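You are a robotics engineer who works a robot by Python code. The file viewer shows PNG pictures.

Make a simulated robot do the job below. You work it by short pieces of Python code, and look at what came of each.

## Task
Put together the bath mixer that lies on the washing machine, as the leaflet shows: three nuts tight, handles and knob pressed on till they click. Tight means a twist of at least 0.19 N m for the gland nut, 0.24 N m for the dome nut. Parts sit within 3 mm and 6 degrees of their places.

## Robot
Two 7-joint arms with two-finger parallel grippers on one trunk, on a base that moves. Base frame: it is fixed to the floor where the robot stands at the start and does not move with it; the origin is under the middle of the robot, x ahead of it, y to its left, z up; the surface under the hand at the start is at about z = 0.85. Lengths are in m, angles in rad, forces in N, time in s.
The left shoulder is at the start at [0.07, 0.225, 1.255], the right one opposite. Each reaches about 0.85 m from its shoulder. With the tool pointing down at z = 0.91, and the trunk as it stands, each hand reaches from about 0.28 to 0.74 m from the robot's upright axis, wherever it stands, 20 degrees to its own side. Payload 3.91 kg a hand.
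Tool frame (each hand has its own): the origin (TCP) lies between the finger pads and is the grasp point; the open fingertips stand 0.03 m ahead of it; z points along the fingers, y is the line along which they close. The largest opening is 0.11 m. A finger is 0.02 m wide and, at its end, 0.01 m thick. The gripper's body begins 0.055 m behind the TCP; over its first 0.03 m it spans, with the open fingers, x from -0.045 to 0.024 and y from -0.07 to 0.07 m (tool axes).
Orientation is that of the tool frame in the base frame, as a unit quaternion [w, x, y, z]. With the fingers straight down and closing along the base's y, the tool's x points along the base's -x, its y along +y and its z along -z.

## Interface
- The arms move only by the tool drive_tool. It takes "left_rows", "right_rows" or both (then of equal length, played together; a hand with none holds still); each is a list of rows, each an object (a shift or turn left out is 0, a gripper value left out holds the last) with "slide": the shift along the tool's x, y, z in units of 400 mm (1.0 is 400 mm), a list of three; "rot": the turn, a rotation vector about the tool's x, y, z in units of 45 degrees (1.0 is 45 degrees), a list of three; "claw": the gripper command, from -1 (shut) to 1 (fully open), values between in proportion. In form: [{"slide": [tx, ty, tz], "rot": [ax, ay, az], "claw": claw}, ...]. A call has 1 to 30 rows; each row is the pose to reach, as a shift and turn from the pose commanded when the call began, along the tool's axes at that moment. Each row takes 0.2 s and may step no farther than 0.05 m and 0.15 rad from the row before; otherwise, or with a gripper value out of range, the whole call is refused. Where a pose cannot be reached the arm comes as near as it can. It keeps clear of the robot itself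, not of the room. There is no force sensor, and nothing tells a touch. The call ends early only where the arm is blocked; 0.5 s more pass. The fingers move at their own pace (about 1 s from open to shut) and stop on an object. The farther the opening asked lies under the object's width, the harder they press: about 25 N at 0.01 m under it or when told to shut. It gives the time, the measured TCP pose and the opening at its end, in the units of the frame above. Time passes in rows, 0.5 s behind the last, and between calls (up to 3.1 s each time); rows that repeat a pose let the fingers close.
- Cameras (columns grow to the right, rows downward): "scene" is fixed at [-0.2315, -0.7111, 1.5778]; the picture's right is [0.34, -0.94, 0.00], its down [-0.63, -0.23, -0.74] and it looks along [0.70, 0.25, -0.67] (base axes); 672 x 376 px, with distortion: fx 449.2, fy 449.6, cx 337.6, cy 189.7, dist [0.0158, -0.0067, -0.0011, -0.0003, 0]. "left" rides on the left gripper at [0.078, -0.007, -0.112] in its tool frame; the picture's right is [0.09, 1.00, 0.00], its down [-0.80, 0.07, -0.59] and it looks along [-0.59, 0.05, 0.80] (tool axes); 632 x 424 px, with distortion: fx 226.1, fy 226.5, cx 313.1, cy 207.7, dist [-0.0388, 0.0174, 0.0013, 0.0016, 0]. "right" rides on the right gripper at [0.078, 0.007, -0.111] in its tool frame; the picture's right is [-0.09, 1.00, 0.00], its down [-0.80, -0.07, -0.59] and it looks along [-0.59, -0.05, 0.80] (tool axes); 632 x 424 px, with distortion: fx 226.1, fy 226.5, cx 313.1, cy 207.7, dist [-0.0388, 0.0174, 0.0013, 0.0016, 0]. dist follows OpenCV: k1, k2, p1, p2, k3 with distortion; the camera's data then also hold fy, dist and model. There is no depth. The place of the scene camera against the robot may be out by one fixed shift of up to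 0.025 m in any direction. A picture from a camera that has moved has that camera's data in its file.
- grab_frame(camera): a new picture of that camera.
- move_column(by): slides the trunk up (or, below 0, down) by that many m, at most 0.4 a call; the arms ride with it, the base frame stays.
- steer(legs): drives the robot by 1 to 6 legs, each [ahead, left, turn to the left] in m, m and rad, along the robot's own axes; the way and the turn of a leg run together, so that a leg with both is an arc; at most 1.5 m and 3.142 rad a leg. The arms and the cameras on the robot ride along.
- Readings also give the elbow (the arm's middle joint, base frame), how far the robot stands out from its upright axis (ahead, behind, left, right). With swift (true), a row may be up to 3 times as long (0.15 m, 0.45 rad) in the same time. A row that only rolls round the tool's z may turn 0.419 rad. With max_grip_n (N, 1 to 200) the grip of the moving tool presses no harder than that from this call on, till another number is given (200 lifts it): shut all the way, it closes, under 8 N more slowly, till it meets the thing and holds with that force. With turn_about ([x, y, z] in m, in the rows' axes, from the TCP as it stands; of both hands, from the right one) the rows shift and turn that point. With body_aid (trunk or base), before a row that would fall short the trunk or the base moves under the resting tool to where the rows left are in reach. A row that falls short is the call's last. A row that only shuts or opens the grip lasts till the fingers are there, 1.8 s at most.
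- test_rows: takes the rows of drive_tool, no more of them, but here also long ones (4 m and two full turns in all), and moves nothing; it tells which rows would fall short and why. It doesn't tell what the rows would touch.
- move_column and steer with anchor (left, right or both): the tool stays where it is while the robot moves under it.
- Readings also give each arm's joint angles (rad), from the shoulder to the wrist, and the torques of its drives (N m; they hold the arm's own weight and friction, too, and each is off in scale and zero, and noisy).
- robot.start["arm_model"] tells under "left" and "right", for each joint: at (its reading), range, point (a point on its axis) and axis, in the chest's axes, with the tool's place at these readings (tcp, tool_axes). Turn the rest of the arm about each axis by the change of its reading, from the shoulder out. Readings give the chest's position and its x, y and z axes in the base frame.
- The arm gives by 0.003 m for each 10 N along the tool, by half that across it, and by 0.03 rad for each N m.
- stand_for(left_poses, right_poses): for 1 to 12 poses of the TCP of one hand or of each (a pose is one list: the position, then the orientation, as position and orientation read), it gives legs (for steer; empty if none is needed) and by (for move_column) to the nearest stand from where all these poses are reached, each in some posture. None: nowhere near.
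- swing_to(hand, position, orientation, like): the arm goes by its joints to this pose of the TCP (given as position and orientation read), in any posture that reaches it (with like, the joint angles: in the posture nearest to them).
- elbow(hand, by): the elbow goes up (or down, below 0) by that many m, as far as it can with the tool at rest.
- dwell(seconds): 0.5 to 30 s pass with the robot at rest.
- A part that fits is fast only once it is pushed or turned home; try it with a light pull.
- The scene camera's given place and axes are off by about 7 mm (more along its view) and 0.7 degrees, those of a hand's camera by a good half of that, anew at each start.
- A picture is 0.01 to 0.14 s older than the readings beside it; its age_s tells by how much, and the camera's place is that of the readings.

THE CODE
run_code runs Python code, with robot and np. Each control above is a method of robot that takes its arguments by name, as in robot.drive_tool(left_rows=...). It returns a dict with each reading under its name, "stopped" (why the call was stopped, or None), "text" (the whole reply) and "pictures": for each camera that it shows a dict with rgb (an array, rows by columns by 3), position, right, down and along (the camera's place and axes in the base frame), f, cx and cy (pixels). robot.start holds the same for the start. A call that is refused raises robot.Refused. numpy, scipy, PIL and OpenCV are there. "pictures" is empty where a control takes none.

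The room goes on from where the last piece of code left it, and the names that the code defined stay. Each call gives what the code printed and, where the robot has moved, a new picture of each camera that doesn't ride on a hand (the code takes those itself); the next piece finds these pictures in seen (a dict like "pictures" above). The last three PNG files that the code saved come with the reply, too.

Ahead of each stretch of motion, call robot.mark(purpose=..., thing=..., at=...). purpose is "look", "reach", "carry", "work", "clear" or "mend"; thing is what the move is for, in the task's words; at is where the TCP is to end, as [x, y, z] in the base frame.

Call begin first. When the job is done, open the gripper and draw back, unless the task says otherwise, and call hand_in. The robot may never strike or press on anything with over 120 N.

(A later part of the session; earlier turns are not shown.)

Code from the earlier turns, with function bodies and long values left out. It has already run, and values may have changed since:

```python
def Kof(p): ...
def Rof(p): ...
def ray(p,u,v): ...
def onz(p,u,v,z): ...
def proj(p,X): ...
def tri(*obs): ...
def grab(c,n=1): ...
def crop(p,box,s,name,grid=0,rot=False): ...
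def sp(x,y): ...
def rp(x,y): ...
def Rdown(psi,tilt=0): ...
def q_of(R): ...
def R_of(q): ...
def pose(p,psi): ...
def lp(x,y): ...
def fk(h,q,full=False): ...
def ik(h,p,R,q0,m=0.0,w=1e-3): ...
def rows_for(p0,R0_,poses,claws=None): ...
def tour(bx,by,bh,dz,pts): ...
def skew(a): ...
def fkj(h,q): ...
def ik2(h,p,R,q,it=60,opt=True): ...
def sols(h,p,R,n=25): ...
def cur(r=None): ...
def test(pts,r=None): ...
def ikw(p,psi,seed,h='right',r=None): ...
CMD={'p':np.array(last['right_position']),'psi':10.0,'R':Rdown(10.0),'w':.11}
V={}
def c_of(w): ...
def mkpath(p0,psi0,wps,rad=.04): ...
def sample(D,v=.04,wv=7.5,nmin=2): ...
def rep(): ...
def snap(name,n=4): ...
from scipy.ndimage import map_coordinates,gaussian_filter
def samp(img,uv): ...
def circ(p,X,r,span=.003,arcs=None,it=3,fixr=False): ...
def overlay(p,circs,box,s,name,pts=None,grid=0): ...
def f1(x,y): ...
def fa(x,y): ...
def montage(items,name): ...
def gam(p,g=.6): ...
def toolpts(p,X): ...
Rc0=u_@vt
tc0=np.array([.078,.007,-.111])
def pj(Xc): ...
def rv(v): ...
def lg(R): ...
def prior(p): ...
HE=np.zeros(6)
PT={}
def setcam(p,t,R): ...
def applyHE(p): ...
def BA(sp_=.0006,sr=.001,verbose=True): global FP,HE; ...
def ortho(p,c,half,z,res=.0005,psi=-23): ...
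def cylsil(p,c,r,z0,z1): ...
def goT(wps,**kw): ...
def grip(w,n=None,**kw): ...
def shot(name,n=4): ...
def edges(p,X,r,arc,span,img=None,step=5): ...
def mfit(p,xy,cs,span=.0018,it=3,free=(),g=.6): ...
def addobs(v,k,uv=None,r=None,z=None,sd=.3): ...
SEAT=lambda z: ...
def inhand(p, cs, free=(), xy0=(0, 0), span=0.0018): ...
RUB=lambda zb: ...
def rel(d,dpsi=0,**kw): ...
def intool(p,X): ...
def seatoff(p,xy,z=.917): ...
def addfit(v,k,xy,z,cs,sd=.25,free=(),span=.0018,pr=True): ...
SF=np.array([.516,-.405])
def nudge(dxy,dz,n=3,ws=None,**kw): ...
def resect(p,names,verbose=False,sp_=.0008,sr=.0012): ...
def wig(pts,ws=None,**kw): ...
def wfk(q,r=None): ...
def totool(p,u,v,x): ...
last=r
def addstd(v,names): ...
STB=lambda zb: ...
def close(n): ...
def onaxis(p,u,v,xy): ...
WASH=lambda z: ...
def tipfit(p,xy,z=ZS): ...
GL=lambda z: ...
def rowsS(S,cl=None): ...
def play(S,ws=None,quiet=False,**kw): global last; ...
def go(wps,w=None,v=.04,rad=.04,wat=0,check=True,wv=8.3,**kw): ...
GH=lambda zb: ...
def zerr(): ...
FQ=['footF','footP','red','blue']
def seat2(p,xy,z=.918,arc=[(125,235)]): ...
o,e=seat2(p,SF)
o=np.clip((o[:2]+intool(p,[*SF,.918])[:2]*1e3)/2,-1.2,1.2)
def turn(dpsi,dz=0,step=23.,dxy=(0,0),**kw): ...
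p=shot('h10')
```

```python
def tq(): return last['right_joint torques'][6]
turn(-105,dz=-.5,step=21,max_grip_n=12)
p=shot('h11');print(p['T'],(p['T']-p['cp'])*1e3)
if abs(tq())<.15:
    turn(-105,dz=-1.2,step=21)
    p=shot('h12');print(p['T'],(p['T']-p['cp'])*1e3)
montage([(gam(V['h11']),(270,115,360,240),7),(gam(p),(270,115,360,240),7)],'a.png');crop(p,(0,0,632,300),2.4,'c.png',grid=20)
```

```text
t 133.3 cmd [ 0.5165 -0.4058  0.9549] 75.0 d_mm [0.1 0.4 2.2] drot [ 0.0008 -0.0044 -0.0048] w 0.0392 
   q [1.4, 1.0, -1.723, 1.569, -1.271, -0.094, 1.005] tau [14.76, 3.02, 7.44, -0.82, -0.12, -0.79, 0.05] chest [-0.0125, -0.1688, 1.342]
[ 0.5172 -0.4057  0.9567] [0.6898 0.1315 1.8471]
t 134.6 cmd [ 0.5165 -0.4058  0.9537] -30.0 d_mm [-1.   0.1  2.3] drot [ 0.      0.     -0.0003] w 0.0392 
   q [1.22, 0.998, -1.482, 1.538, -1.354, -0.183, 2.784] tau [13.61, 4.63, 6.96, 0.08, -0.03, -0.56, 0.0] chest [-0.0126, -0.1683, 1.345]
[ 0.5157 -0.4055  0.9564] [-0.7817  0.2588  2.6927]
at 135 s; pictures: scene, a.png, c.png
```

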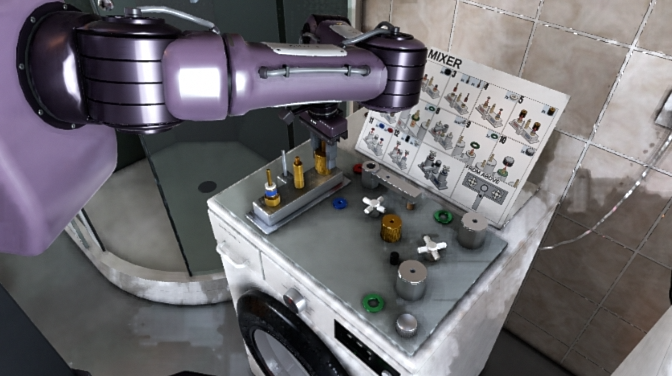

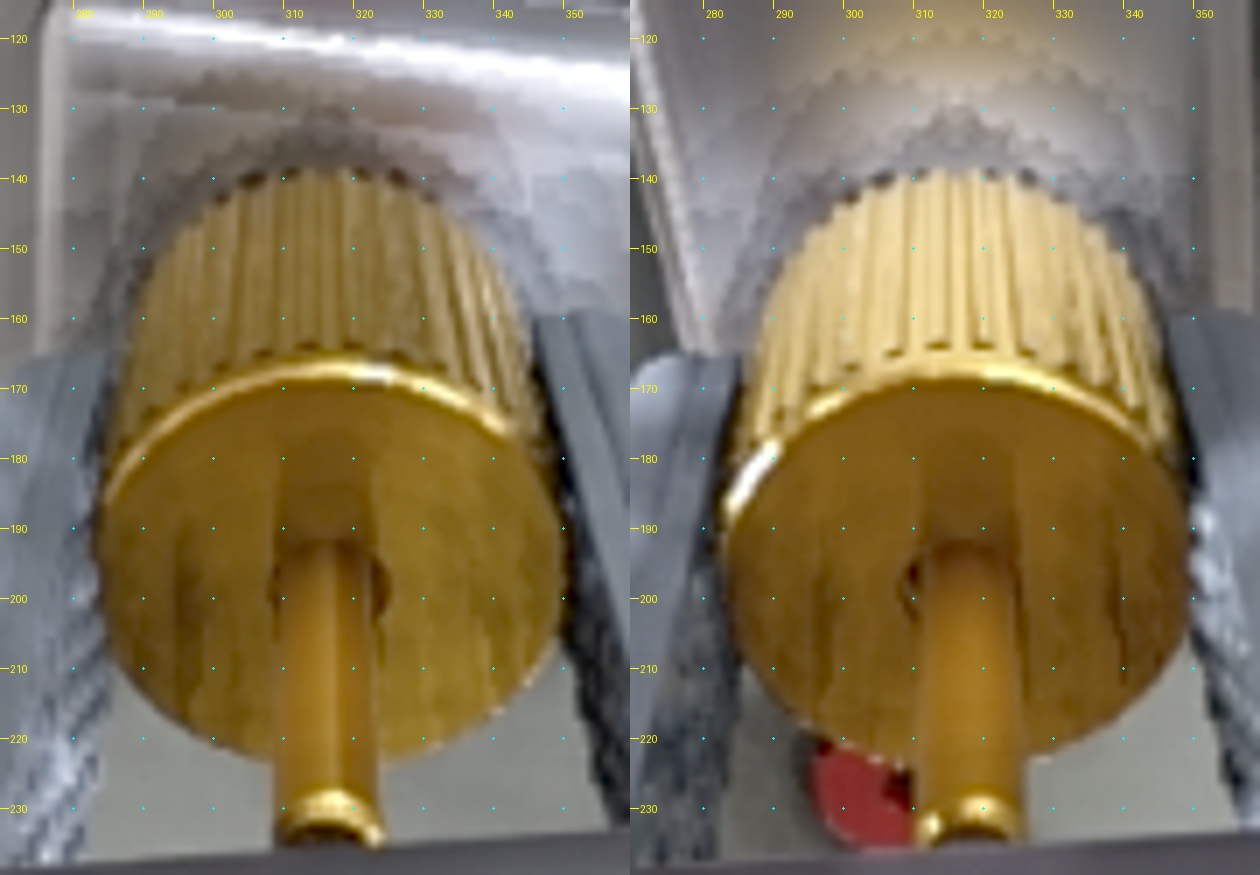

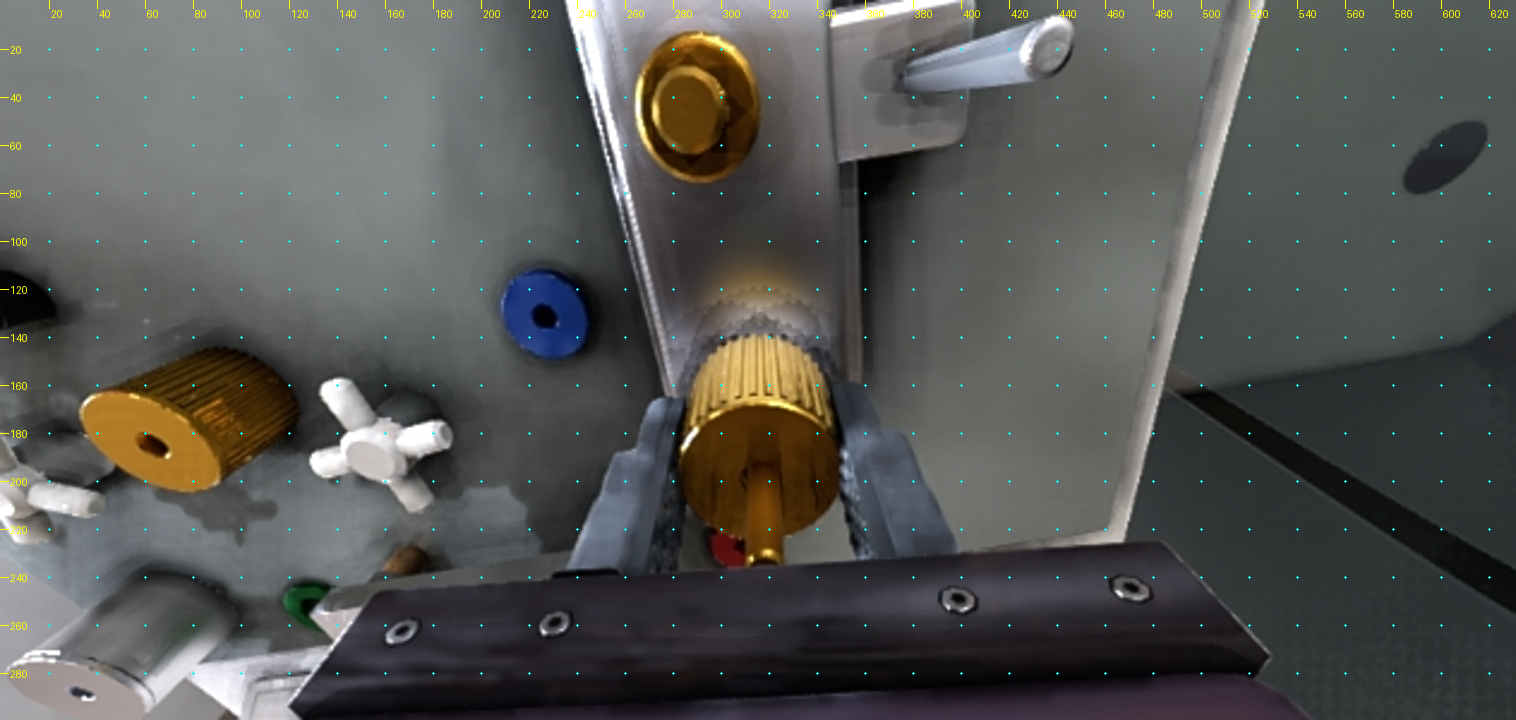

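```python
def j7(): return last['right_joint angles'][6]
def regrip(wopen,n,back=None,dz=0):
    back=back if back is not None else min(328,np.degrees(j7()+2.8))
    k=int(np.ceil(back/23.));c=CMD['p'].copy();a=CMD['psi']
    S=[[*c,a]]+[[*c,a+back*(i+1)/k] for i in range(k)]
    play(np.array(S),[wopen]+[None]*k,quiet=True)
    if dz: wig([(0,0,dz)],quiet=True)
    close(n)
regrip(.052,12)
p=shot('i0');print(p['T'])
views=[p]
for k in range(3):
    turn(-108,dz=-.65,step=22)
    p=shot('i%d'%(k+1));views.append(p);print(p['T'],(p['T']-p['cp'])*1e3)
    if abs(tq())>.15 or j7()>2.7: break
montage([(gam(q),(280,125,350,240),5) for q in views],'a.png');crop(p,(0,0,632,300),2.4,'c.png',grid=20)
```

```text
t 140.5 cmd [ 0.5165 -0.4058  0.9537] 289.9 d_mm [ 0.4 -0.1  1.6] drot [-0.0016  0.0011  0.003 ] w 0.0399 
   q [1.728, 0.915, -2.218, 1.607, -1.044, 0.075, -2.634] tau [15.76, -0.62, 7.03, -0.22, 0.0, -0.04, -0.04] chest [-0.0116, -0.1694, 1.3439]
[ 0.5165 -0.4054  0.9552]
t 142.0 cmd [ 0.5165 -0.4058  0.953 ] 181.9 d_mm [-1.4  0.7  0.9] drot [-0.002  -0.     -0.0019] w 0.0399 
   q [1.536, 0.977, -1.932, 1.585, -1.178, -0.026, -0.82] tau [15.66, 1.92, 7.99, -0.77, -0.2, -0.46, 0.06] chest [-0.0121, -0.169, 1.3435]
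[ 0.5153 -0.4046  0.9545] [-1.1546  1.1498  1.4514]
t 143.5 cmd [ 0.5165 -0.4058  0.9524] 73.9 d_mm [0.6 0.9 1.1] drot [ 0.      0.     -0.0007] w 0.0399 
   q [1.361, 0.993, -1.693, 1.552, -1.265, -0.11, 1.005] tau [15.26, 4.39, 7.6, 0.43, -0.63, -0.43, 0.04] chest [-0.0124, -0.1677, 1.3471]
[ 0.517  -0.4051  0.953 ] [0.5255 0.7038 0.6145]
t 144.9 cmd [ 0.5165 -0.4058  0.9517] -34.1 d_mm [-0.1  0.4  1. ] drot [-0.0031 -0.0032 -0.0003] w 0.0399 
   q [1.206, 0.998, -1.466, 1.539, -1.354, -0.195, 2.85] tau [13.08, 4.65, 6.34, 1.67, -0.54, 0.1, -0.06] chest [-0.0117, -0.1693, 1.3431]
[ 0.5163 -0.4058  0.9535] [-0.1469  0.0289  1.7708]
at 145 s; pictures: scene, a.png, c.png
```

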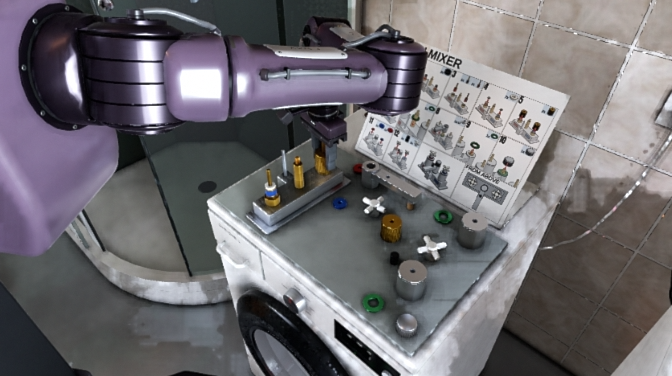

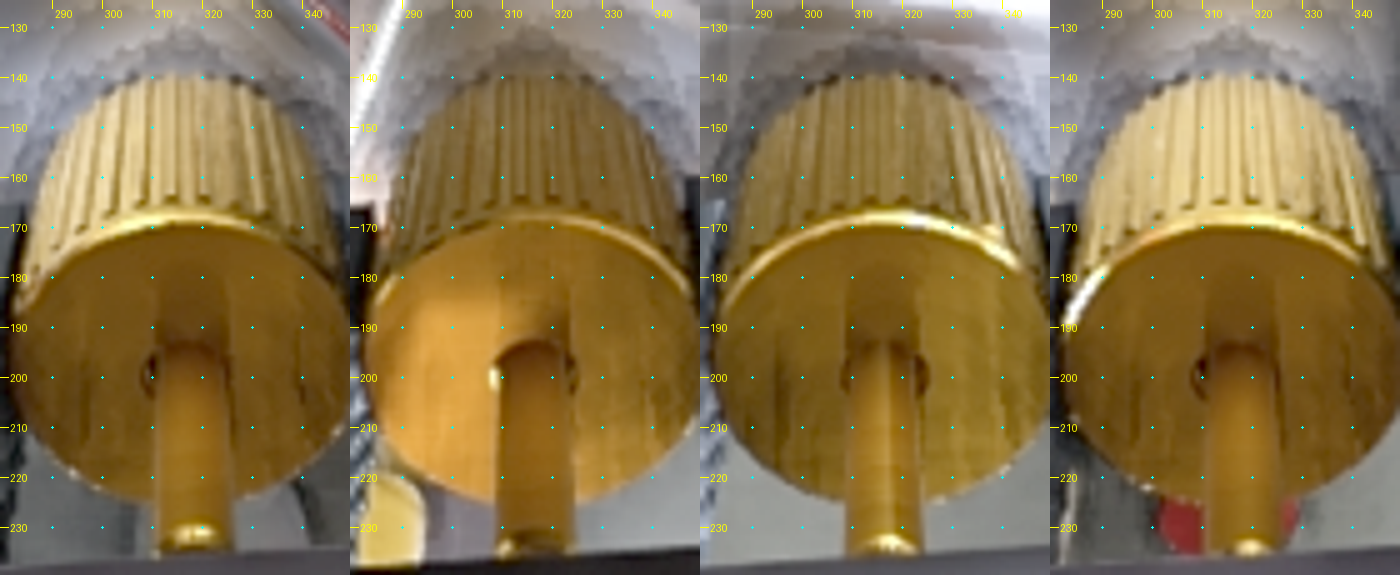

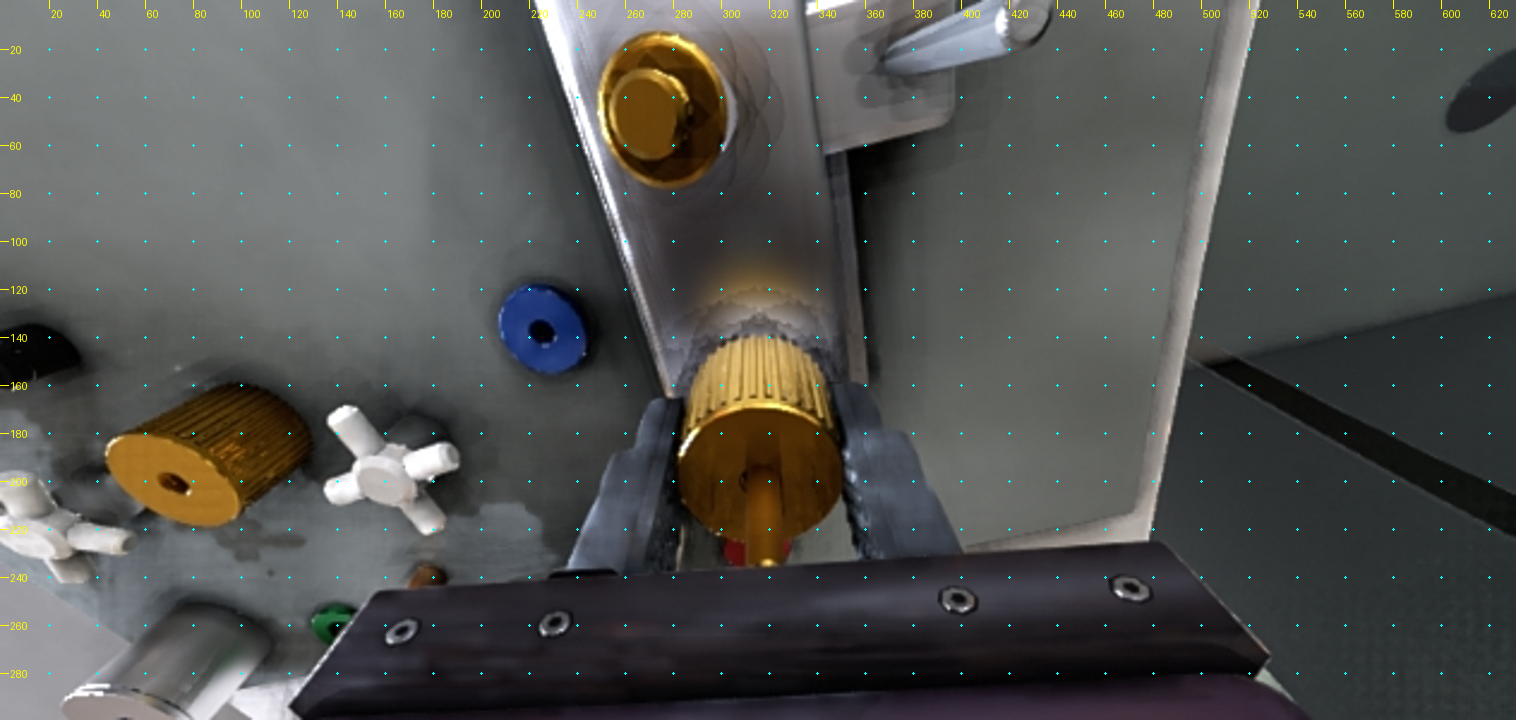

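```python
regrip(.05,12)
p=shot('j0');print(p['T'])
views=[p]
for k in range(3):
    turn(-108,dz=-.6,step=22)
    p=shot('j%d'%(k+1));views.append(p);print(p['T'],(p['T']-p['cp'])*1e3)
    if abs(tq())>.15 or j7()>2.7: break
montage([(gam(q),(280,125,350,240),5) for q in views],'a.png');crop(p,(0,0,632,300),2.4,'c.png',grid=20)
```

```text
t 150.6 cmd [ 0.5165 -0.4058  0.9517] 289.7 d_mm [-0.1 -0.   0.6] drot [-0.0016  0.0012 -0.0049] w 0.0409 
   q [1.702, 0.916, -2.197, 1.597, -1.045, 0.061, -2.632] tau [15.6, -0.64, 7.14, -0.29, -0.04, -0.05, -0.01] chest [-0.0114, -0.1686, 1.3469]
[ 0.5163 -0.4058  0.952 ]
t 152.0 cmd [ 0.5165 -0.4058  0.9511] 181.7 d_mm [-0.8 -0.3  0.3] drot [0.0019 0.006  0.001 ] w 0.0409 
   q [1.492, 0.972, -1.892, 1.562, -1.185, -0.038, -0.834] tau [16.31, 1.51, 8.17, -1.24, 0.11, -0.75, 0.04] chest [-0.0124, -0.1692, 1.348]
[ 0.5163 -0.4052  0.9519] [-0.2211  0.6213  0.7996]
t 153.4 cmd [ 0.5165 -0.4058  0.9505] 73.7 d_mm [-0.4  1.8 -0. ] drot [ 0.0016  0.0012 -0.0014] w 0.0409 
   q [1.372, 0.995, -1.707, 1.555, -1.264, -0.103, 1.014] tau [15.23, 3.25, 7.75, -0.37, -0.32, -0.56, 0.06] chest [-0.0125, -0.1676, 1.344]
[ 0.5166 -0.4045  0.9508] [0.1488 1.2505 0.2398]
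t 154.8 cmd [ 0.5165 -0.4058  0.9499] -34.3 d_mm [-0.3  1.4  0.1] drot [ 0.0019 -0.0006  0.0026] w 0.0409 
   q [1.182, 0.993, -1.447, 1.527, -1.351, -0.204, 2.843] tau [14.49, 3.92, 7.94, 1.38, -0.12, -0.07, 0.04] chest [-0.0119, -0.1693, 1.3465]
[ 0.5169 -0.405   0.9504] [0.4653 0.7619 0.4308]
at 155 s; pictures: scene, a.png, c.png
```

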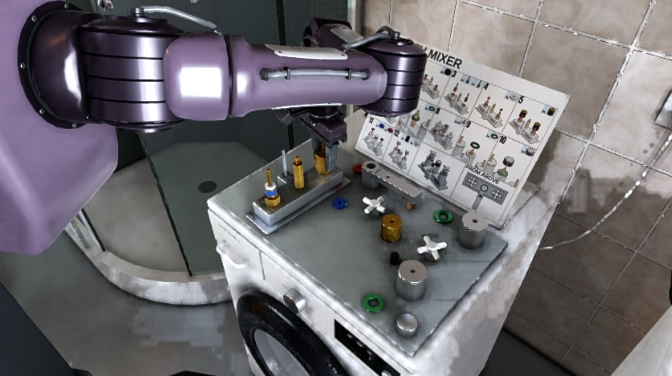

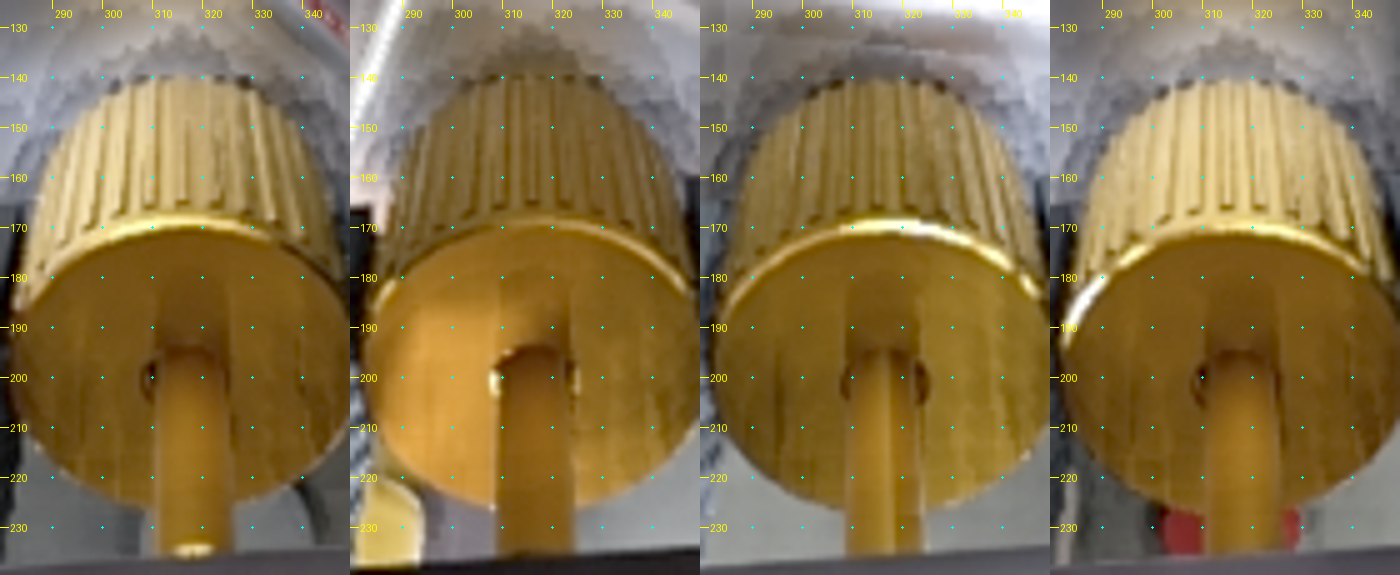

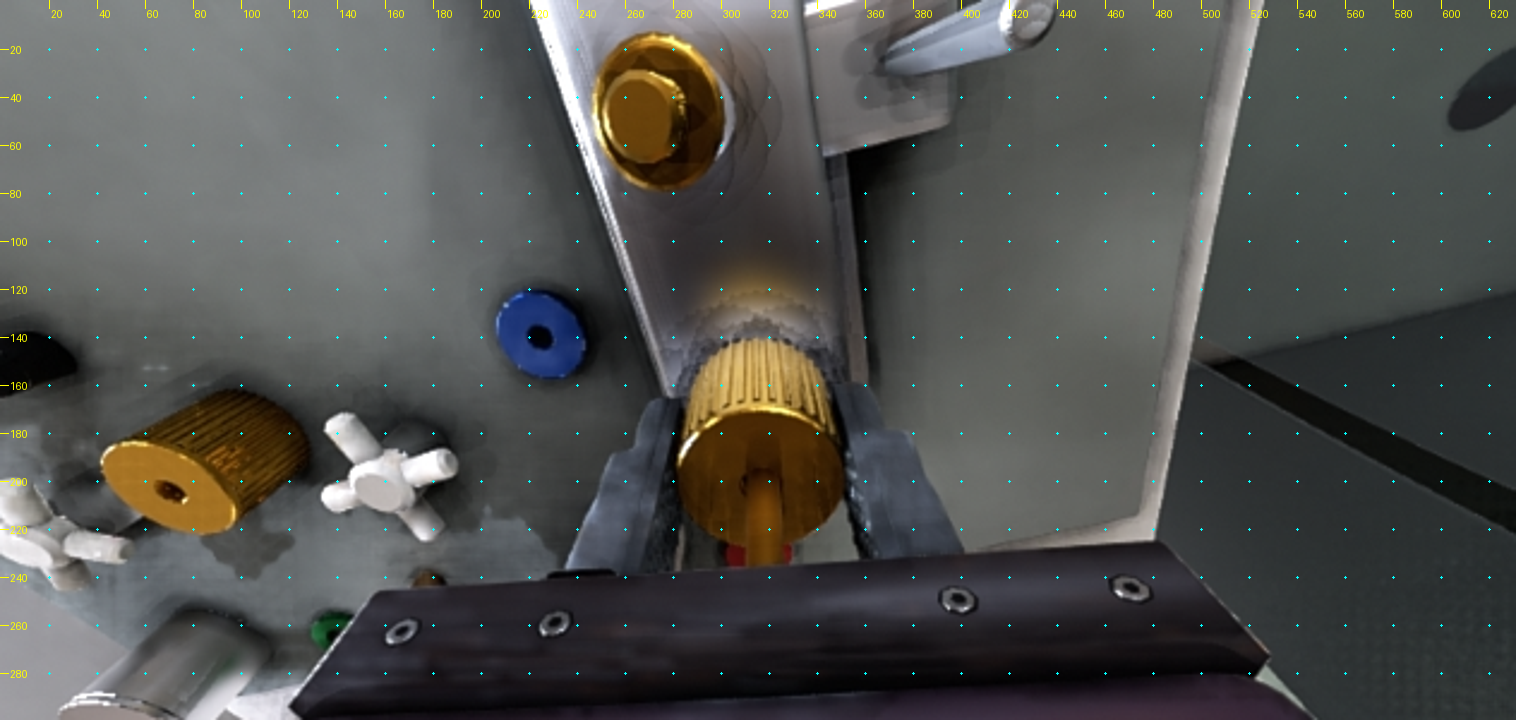

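```python
regrip(.05,16,dz=4.5)
p=shot('k0');print(p['T'])
montage([(gam(V[v]),(295,155,340,240),9) for v in ['i0','j0','k0']],'a.png')
def nutdepth(p,zt):
    xy,_,e=inhand(p,[(.0202,zt,[(-85,85)])]);return xy,e
for v in ['h4','h10','h12','i0','i3','j0','j1','j2','j3','k0']:
    out=[]
    for zt in [-.004,-.002,0,.002,.004]:
        xy,rs,e=inhand(V[v],[(.0202,zt,[(-100,100)])],free=(0,));out.append((round(xy[0]*1e3,2),round(rs[0]*1e3,2)))
    print(v,V[v]['T'][2].round(4),out)
```

```text
t 161.0 cmd [ 0.5165 -0.4058  0.9544] 289.0 d_mm [ 0.9 -0.6  0.7] drot [0.0019 0.006  0.0025] w 0.0408 
   q [1.731, 0.915, -2.222, 1.604, -1.045, 0.082, -2.618] tau [15.83, -1.03, 7.2, -0.46, 0.0, -0.04, -0.02] chest [-0.0113, -0.1692, 1.3434]
[ 0.5177 -0.4065  0.9551]
h4 1.0396 [(np.float64(1.02), np.float64(19.61)), (np.float64(1.53), np.float64(19.57)), (np.float64(0.19), np.float64(19.93)), (np.float64(-1.13), np.float64(20.3)), (np.float64(-2.44), np.float64(20.67))]
h10 0.957 [(np.float64(0.95), np.float64(19.85)), (np.float64(1.35), np.float64(19.23)), (np.float64(0.14), np.float64(19.65)), (np.float64(-0.96), np.float64(20.17)), (np.float64(-2.17), np.float64(20.57))]
h12 0.9564 [(np.float64(0.35), np.float64(19.81)), (np.float64(2.54), np.float64(20.32)), (np.float64(0.4), np.float64(20.05)), (np.float64(-0.37), np.float64(20.79)), (np.float64(-1.77), np.float64(21.05))]
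i0 0.9552 [(np.float64(2.24), np.float64(19.82)), (np.float64(1.63), np.float64(20.21)), (np.float64(0.44), np.float64(20.57)), (np.float64(-0.81), np.float64(20.92)), (np.float64(-2.11), np.float64(21.25))]
i3 0.9535 [(np.float64(2.37), np.float64(19.64)), (np.float64(1.21), np.float64(20.14)), (np.float64(-0.08), np.float64(20.57)), (np.float64(-1.22), np.float64(20.78)), (np.float64(-2.28), np.float64(21.21))]
j0 0.952 [(np.float64(2.36), np.float64(20.13)), (np.float64(1.29), np.float64(20.54)), (np.float64(-0.05), np.float64(20.92)), (np.float64(-1.35), np.float64(21.31)), (np.float64(-0.49), np.float64(21.46))]
j1 0.9519 [(np.float64(1.93), np.float64(19.93)), (np.float64(0.6), np.float64(20.31)), (np.float64(-0.74), np.float64(20.69)), (np.float64(-1.89), np.float64(21.12)), (np.float64(1.7), np.float64(21.42))]
j2 0.9508 [(np.float64(1.55), np.float64(20.01)), (np.float64(0.2), np.float64(20.39)), (np.float64(-1.15), np.float64(20.76)), (np.float64(-2.34), np.float64(21.17)), (np.float64(0.99), np.float64(20.45))]
j3 0.9504 [(np.float64(1.04), np.float64(19.72)), (np.float64(-0.27), np.float64(20.11)), (np.float64(-1.53), np.float64(20.5)), (np.float64(-1.99), np.float64(21.16)), (np.float64(0.54), np.float64(21.33))]
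k0 0.9551 [(np.float64(-1.47), np.float64(19.52)), (np.float64(-0.61), np.float64(19.61)), (np.float64(3.06), np.float64(20.19)), (np.float64(1.98), np.float64(20.52)), (np.float64(0.75), np.float64(20.88))]
at 161 s; pictures: scene, a.png
```

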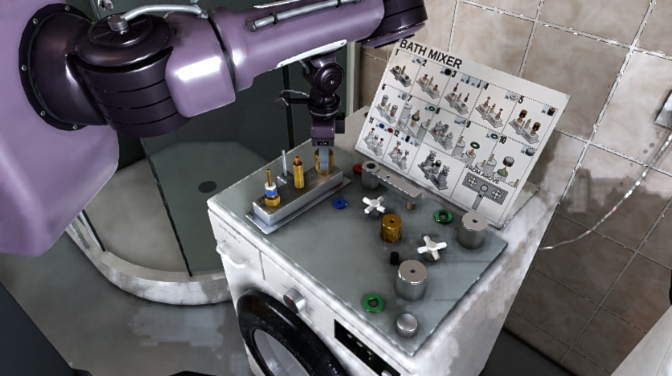

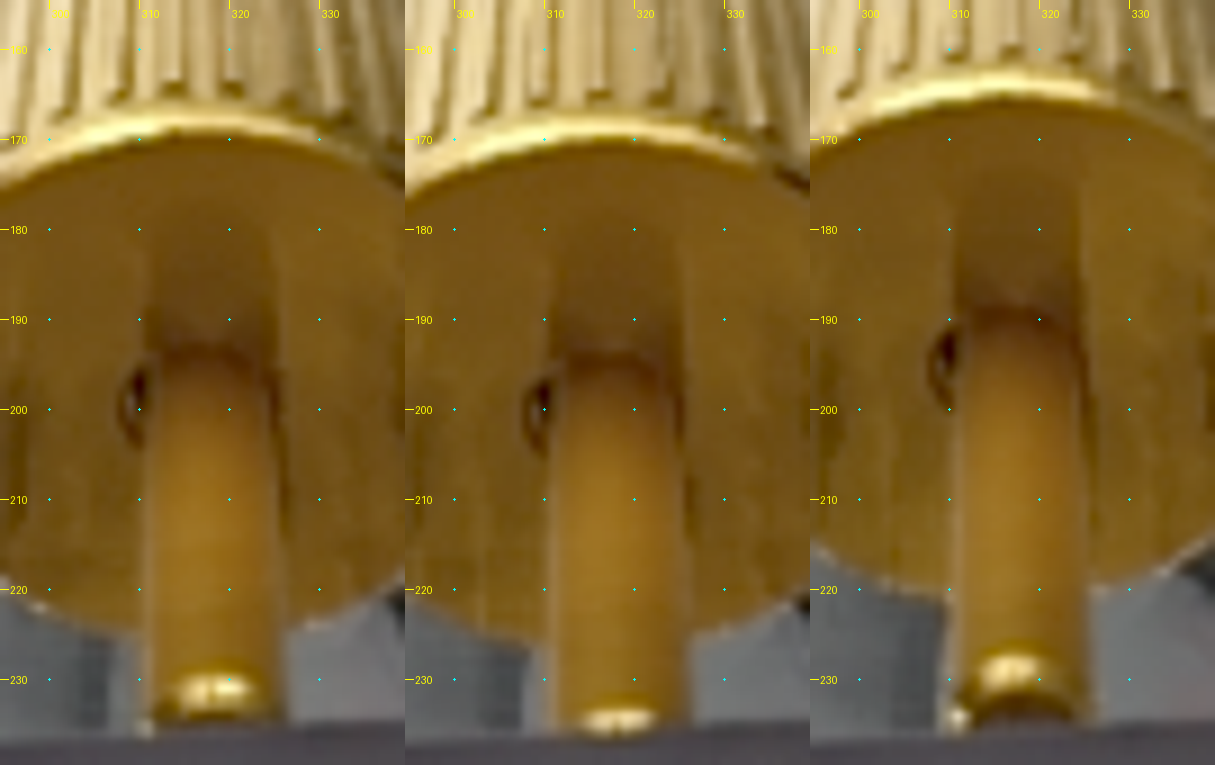

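```python
def zon(p,v,x,u=317.):
    return totool(p,u,v,x)[2]
for v,vt,vh in [('i0',231,192.7),('j0',234.7,193.5),('k0',228.7,188.7),('h12',229.3,191.6),('h10',227,191.4)]:
    print(v,round((zon(V[v],vh,.0043)-zon(V[v],vt,.0037))*1e3,2))
```

```text
i0 32.11
j0 33.75
k0 34.93
h12 32.12
h10 30.71
at 161 s; pictures: none, as the robot has not moved
```

```python
views=[V['k0']]
for k in range(3):
    turn(-108,dz=-.45,step=22)
    p=shot('k%d'%(k+1));views.append(p);print(p['T'],(p['T']-p['cp'])*1e3)
    if abs(tq())>.15 or j7()>2.7: break
montage([(gam(q),(280,125,350,240),5) for q in views],'a.png');crop(p,(0,0,632,300),2.4,'c.png',grid=20)
```

```text
t 162.5 cmd [ 0.5165 -0.4058  0.954 ] 181.0 d_mm [-0.9 -0.   0.4] drot [-0.      0.004  -0.0051] w 0.0409 
   q [1.517, 0.972, -1.911, 1.571, -1.187, -0.031, -0.806] tau [16.63, 1.43, 9.12, -1.11, 0.68, -0.73, -0.01] chest [-0.0133, -0.1697, 1.3469]
[ 0.5158 -0.4051  0.9549] [-0.729   0.7121  0.9115]
t 163.9 cmd [ 0.5165 -0.4058  0.9535] 73.0 d_mm [-0.5  1.5 -0.8] drot [ 0.0068 -0.0024 -0.004 ] w 0.0408 
   q [1.388, 1.0, -1.714, 1.567, -1.264, -0.098, 1.038] tau [14.98, 4.02, 7.51, 0.51, -0.64, -0.51, 0.04] chest [-0.0124, -0.1673, 1.3423]
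[ 0.5162 -0.4047  0.9537] [-0.3304  1.115   0.1883]
t 165.3 cmd [ 0.5165 -0.4058  0.9531] -35.0 d_mm [ 1.3 -0.4  0.7] drot [-0.0019  0.0006 -0.0026] w 0.0408 
   q [1.21, 0.998, -1.475, 1.536, -1.347, -0.188, 2.866] tau [13.47, 3.59, 7.31, 2.78, -0.61, 0.39, 0.05] chest [-0.0126, -0.1689, 1.3459]
[ 0.518  -0.4056  0.9541] [1.5431 0.1658 1.0439]
at 165 s; pictures: scene, a.png, c.png
```

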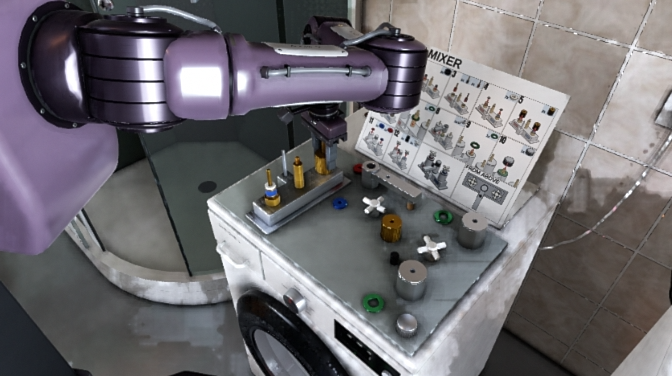

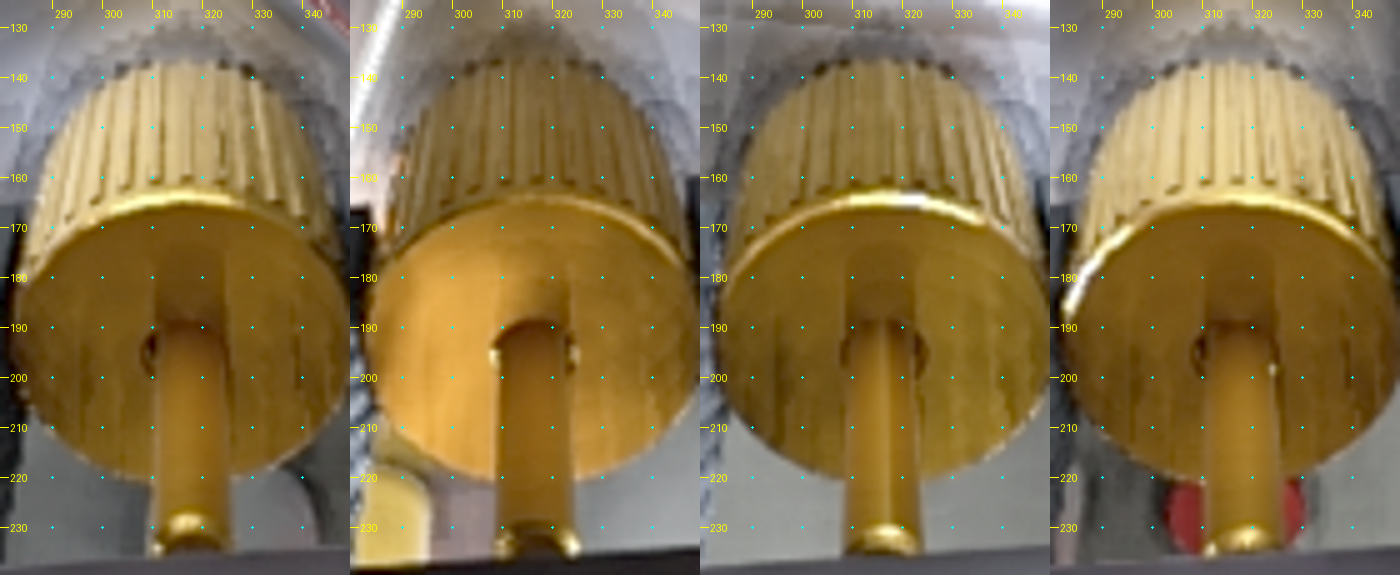

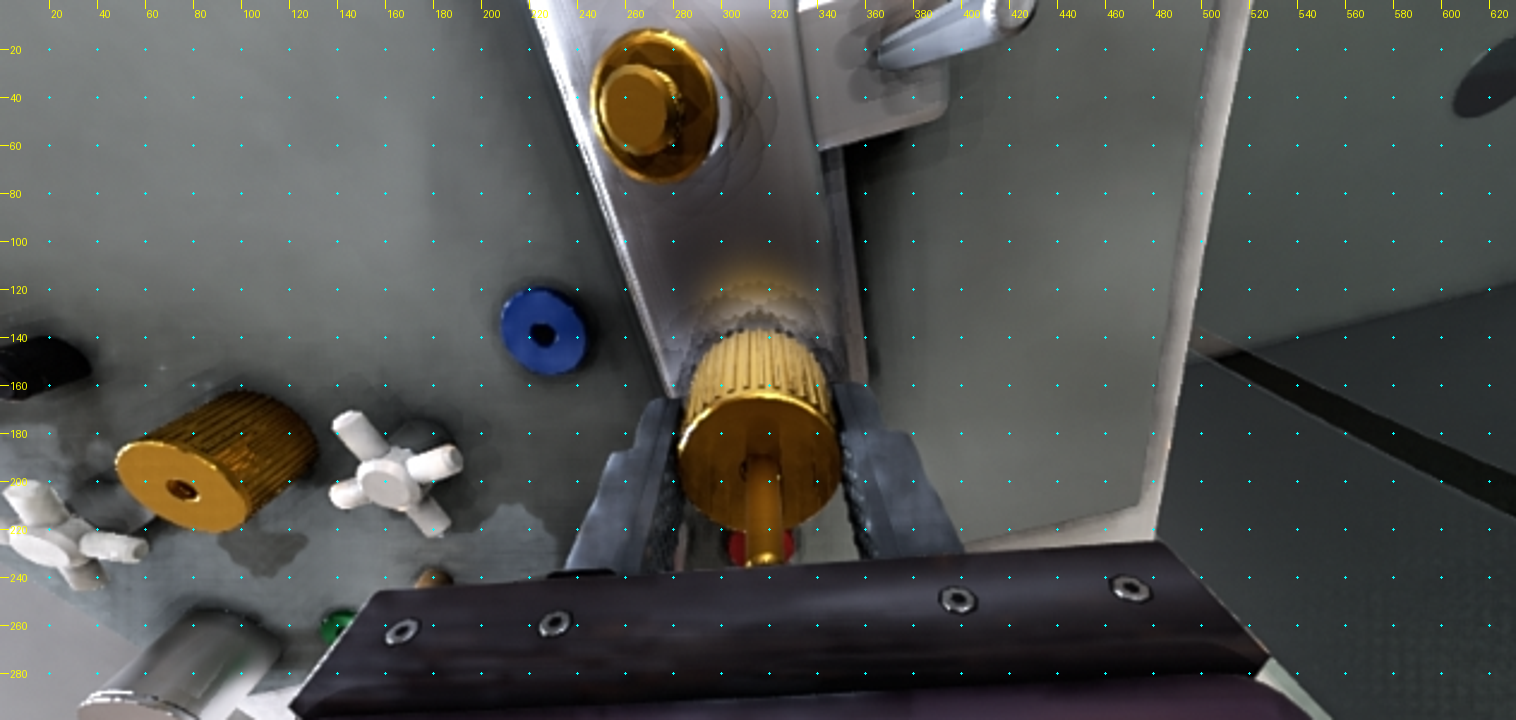

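```python
regrip(.05,14)
p=shot('l0');views=[p]
for k in range(4):
    turn(-81,dz=-.3,step=21)
    p=shot('l%d'%(k+1));views.append(p);print(p['T'],(p['T']-p['cp'])*1e3)
    if abs(tq())>.15 or j7()>2.7: break
montage([(gam(q),(285,125,345,240),5) for q in views],'a.png');crop(p,(0,0,632,300),2.4,'c.png',grid=20)
```

```text
t 171.2 cmd [ 0.5165 -0.4058  0.9531] 289.6 d_mm [-0.1 -0.6 -1.5] drot [ 0.0016 -0.0012 -0.0042] w 0.0397 
   q [1.709, 0.916, -2.204, 1.6, -1.04, 0.065, -2.63] tau [15.55, -0.7, 7.54, 0.07, 0.15, 0.11, -0.02] chest [-0.0116, -0.1701, 1.3475]
t 172.5 cmd [ 0.5165 -0.4058  0.9528] 208.6 d_mm [-1.4  0.4  0.1] drot [-0.0005  0.0019 -0.0047] w 0.0397 
   q [1.576, 0.96, -2.0, 1.581, -1.147, -0.003, -1.269] tau [16.15, -0.5, 8.78, -0.56, 0.45, -0.32, 0.06] chest [-0.013, -0.1695, 1.3448]
[ 0.5155 -0.4064  0.953 ] [-1.029  -0.6425  0.2132]
t 174.2 cmd [ 0.5165 -0.4058  0.9525] 127.6 d_mm [-1.  -0.1  0.3] drot [0.0027 0.0009 0.003 ] w 0.0405 
   q [1.422, 0.986, -1.789, 1.557, -1.222, -0.08, 0.084] tau [15.47, 1.74, 7.72, 0.98, -0.03, -0.02, 0.13] chest [-0.0109, -0.17, 1.3483]
[ 0.5167 -0.4059  0.9525] [ 0.2167 -0.14    0.0612]
t 175.9 cmd [ 0.5165 -0.4058  0.9522] 46.6 d_mm [-1.3 -0.7  0.3] drot [ 0.0034 -0.0029  0.0009] w 0.0392 
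   q [1.306, 1.002, -1.62, 1.55, -1.288, -0.14, 1.466] tau [15.41, 2.78, 7.8, 1.09, -0.08, -0.07, -0.03] chest [-0.0118, -0.1691, 1.3471]
[ 0.5157 -0.4065  0.9527] [-0.832  -0.747   0.5289]
t 177.3 cmd [ 0.5165 -0.4058  0.9519] -34.4 d_mm [ 0.5 -0.7  1.6] drot [0.0006 0.0019 0.0072] w 0.0402 
   q [1.187, 0.991, -1.447, 1.524, -1.356, -0.197, 2.84] tau [15.13, 3.92, 7.56, 1.8, -0.14, 0.11, 0.09] chest [-0.0116, -0.1694, 1.3473]
[ 0.5167 -0.406   0.9533] [ 0.1784 -0.2076  1.4478]
at 177 s; pictures: scene, a.png, c.png
```

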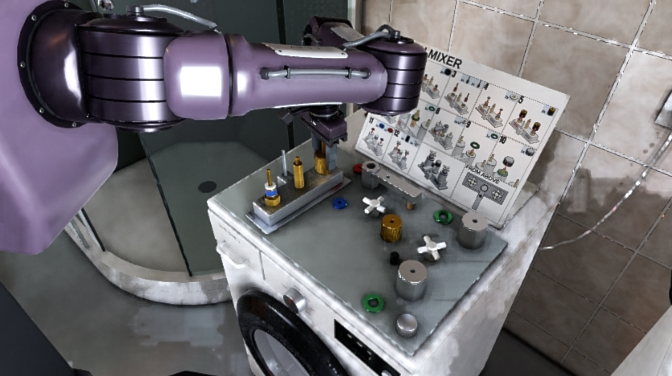

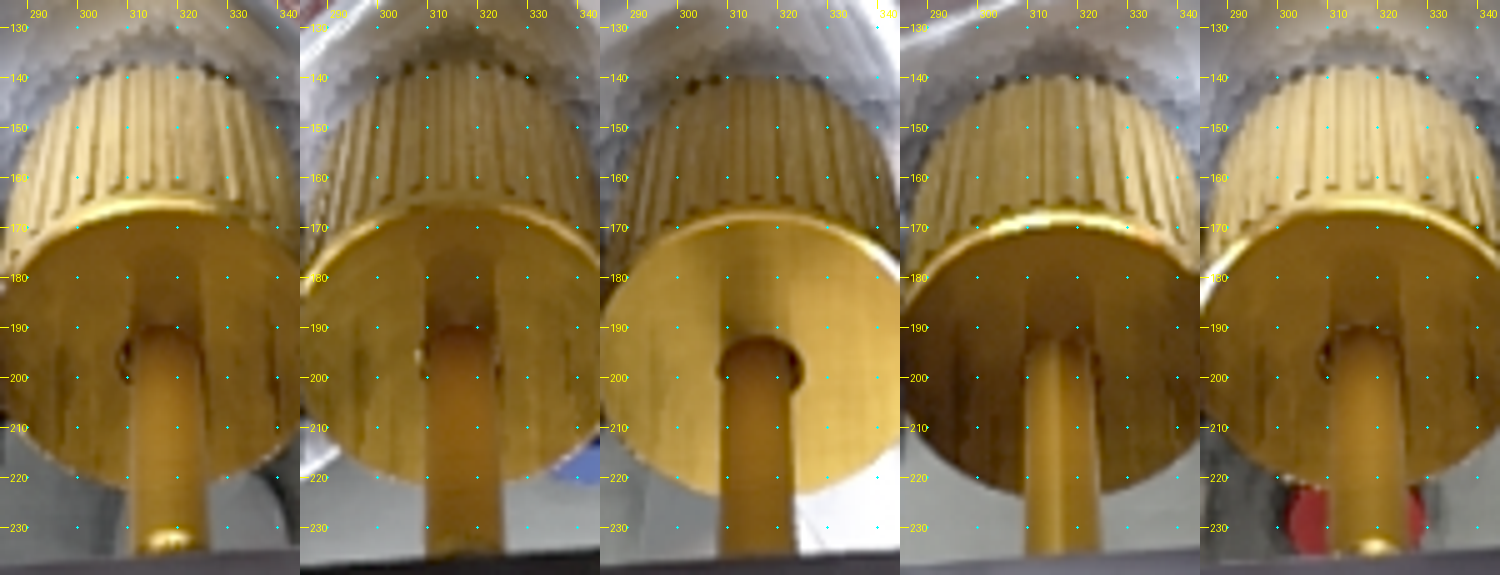

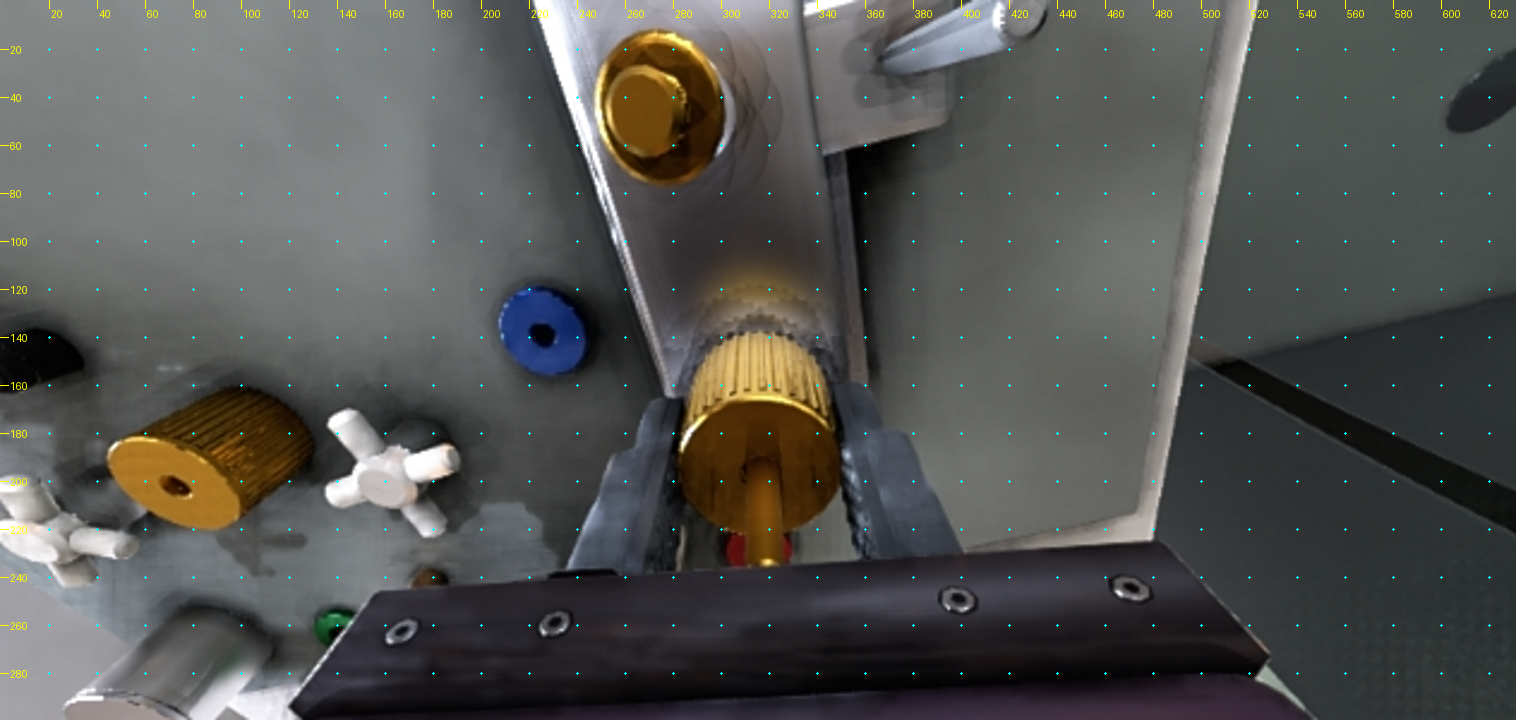

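```python
close(20)
for k in range(3):
    turn(-1.5,quiet=True);p,R=cur();print(last['time_s'],'tau7',tq(),'w',last['right_width'],'lag',round(lg(R@CMD['R'].T)[2],4),'j7',j7())
    if abs(tq())>.35: break
```

```text
t 178.0 cmd [ 0.5165 -0.4058  0.9519] -34.4 d_mm [ 0.6 -0.7  1.6] drot [0.0012 0.0038 0.0034] w 0.0397 
   q [1.187, 0.991, -1.447, 1.522, -1.356, -0.195, 2.841] tau [14.93, 3.66, 7.86, 1.7, -0.08, -0.02, 0.18] chest [-0.0117, -0.1692, 1.3473]
178.6 tau7 0.15 w 0.0397 lag 0.0087 j7 2.861
179.1 tau7 0.23 w 0.04 lag 0.0096 j7 2.885
179.6 tau7 0.07 w 0.0397 lag 0.0041 j7 2.936
at 180 s; pictures: scene
```

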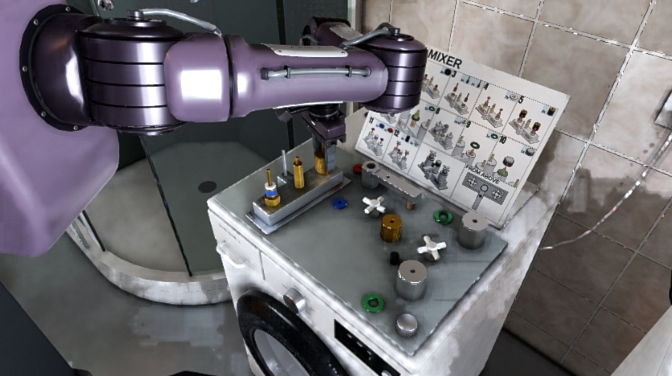

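```python
def knurl(p,r=.0203,zs=(.012,.03)):
    # phase (deg, tool frame) and period of the knurls on the near side
    xy,_,e=inhand(p,[(r,KZ,[(-85,85)])]);th=np.radians(np.arange(-28,28.01,.25));I=0
    for z in np.linspace(*zs,12):
        Pt=np.c_[xy[0]+r*np.cos(th),xy[1]+r*np.sin(th),z+0*th];I=I+samp(p['rgb'].astype(float),pj((Pt-tc0-HE[:3])@(rv(HE[3:])@Rc0))).mean(1)
    I=(I-gaussian_filter(I,25))*np.hanning(len(th));ns=np.arange(24,50);A=np.array([np.sum(I*np.exp(1j*n*th)) for n in ns]);k=np.abs(A).argmax()
    return int(ns[k]),round(float(np.degrees(np.angle(A[list(ns).index(KN)]))/KN),2)
KZ=.004;KN=36
print([knurl(V[v]) for v in ['k0','k1','k2','k3','l0','l1','l2','l3','l4']])
regrip(.05,200,back=70)
p=shot('m0');print(knurl(p))
for k,a in enumerate([2,2,2,2,2,2]):
    turn(-a,quiet=True);q,R=cur();p=shot('m%d'%(k+1),2);print(last['time_s'],'tau7',tq(),'w',last['right_width'],'lag',round(lg(R@CMD['R'].T)[2],4),'j7',j7(),knurl(p))
    if abs(tq())>.4: break
```

```text
[(35, 2.73), (37, 2.22), (40, 1.44), (38, 2.02), (35, -3.21), (39, -2.78), (38, -3.29), (41, -0.01), (39, 2.56)]
t 182.9 cmd [ 0.5165 -0.4058  0.9519] 31.1 d_mm [-1.3  0.3  0.6] drot [0.0014 0.0025 0.0036] w 0.0405 
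   q [1.295, 0.993, -1.602, 1.539, -1.3, -0.141, 1.73] tau [15.36, 2.87, 7.83, 1.31, -0.11, -0.09, -0.02] chest [-0.0108, -0.1693, 1.3462]
(33, 3.68)
183.4 tau7 0.31 w 0.0404 lag 0.0138 j7 1.751 (34, 2.8)
183.8 tau7 0.3 w 0.0405 lag 0.0113 j7 1.785 (35, 1.08)
184.2 tau7 0.32 w 0.0405 lag 0.0132 j7 1.822 (34, -1.0)
184.7 tau7 0.28 w 0.0406 lag 0.0074 j7 1.862 (34, -3.48)
185.3 tau7 0.27 w 0.0406 lag 0.0078 j7 1.895 (34, 4.62)
185.8 tau7 0.13 w 0.0403 lag 0.0101 j7 1.929 (33, 1.95)
at 186 s; pictures: scene
```

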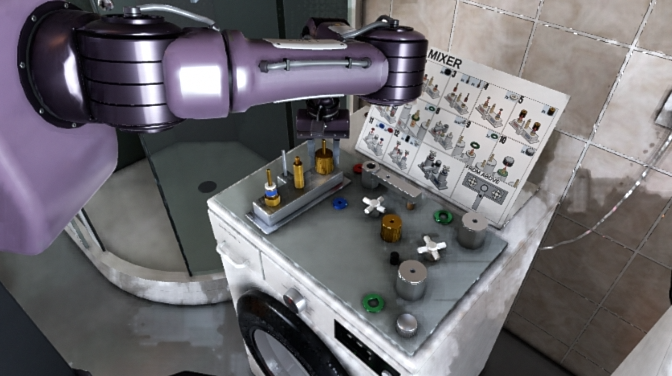

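```python
robot.mark(purpose='clear',thing='gland nut',at=[*SF,1.04])
grip(.056,quiet=True)
GA=PT['glandA'][:2].copy();OFF=np.array([0,0,.0003])
robot.mark(purpose='reach',thing='second gland nut',at=[*GA,.903])
a=CMD['psi']
goT([[*SF,1.045,a+25],[*GA,1.03,150],[*GA,.96,175]],rad=.018)
p=shot('n1');crop(p,(0,0,632,300),2.4,'c.png',grid=20);print((p['T']-p['cp'])*1e3,p['T'])
s,rs,e=mfit(p,GA,GL(.9025),free=(0,1));s2=mfit(p,GA,[(.02,.861,[(130,230)])]);print(s,rs,e,intool(p,[*s,.89]),s2)
```

```text
t 191.4 cmd [ 0.4094 -0.5946  0.9597] 175.0 d_mm [-0.5 -0.2  0.6] drot [ 0.0003  0.006  -0.0008] w 0.0559 
   q [1.719, 1.597, -2.117, 1.759, -1.182, -0.079, -1.159] tau [7.59, -1.31, 7.74, 1.37, -0.03, -0.06, -0.03] chest [-0.0115, -0.1703, 1.3465]
[-0.6377  0.2115  0.7556] [ 0.4087 -0.5944  0.9605]
[ 0.4099 -0.5949] [0.0208 0.0042] 0.09 [0.0016 0.0003 0.0704] (array([ 0.4102, -0.5944]), array([0.02]), 0.18)
at 191 s; pictures: scene, c.png
```

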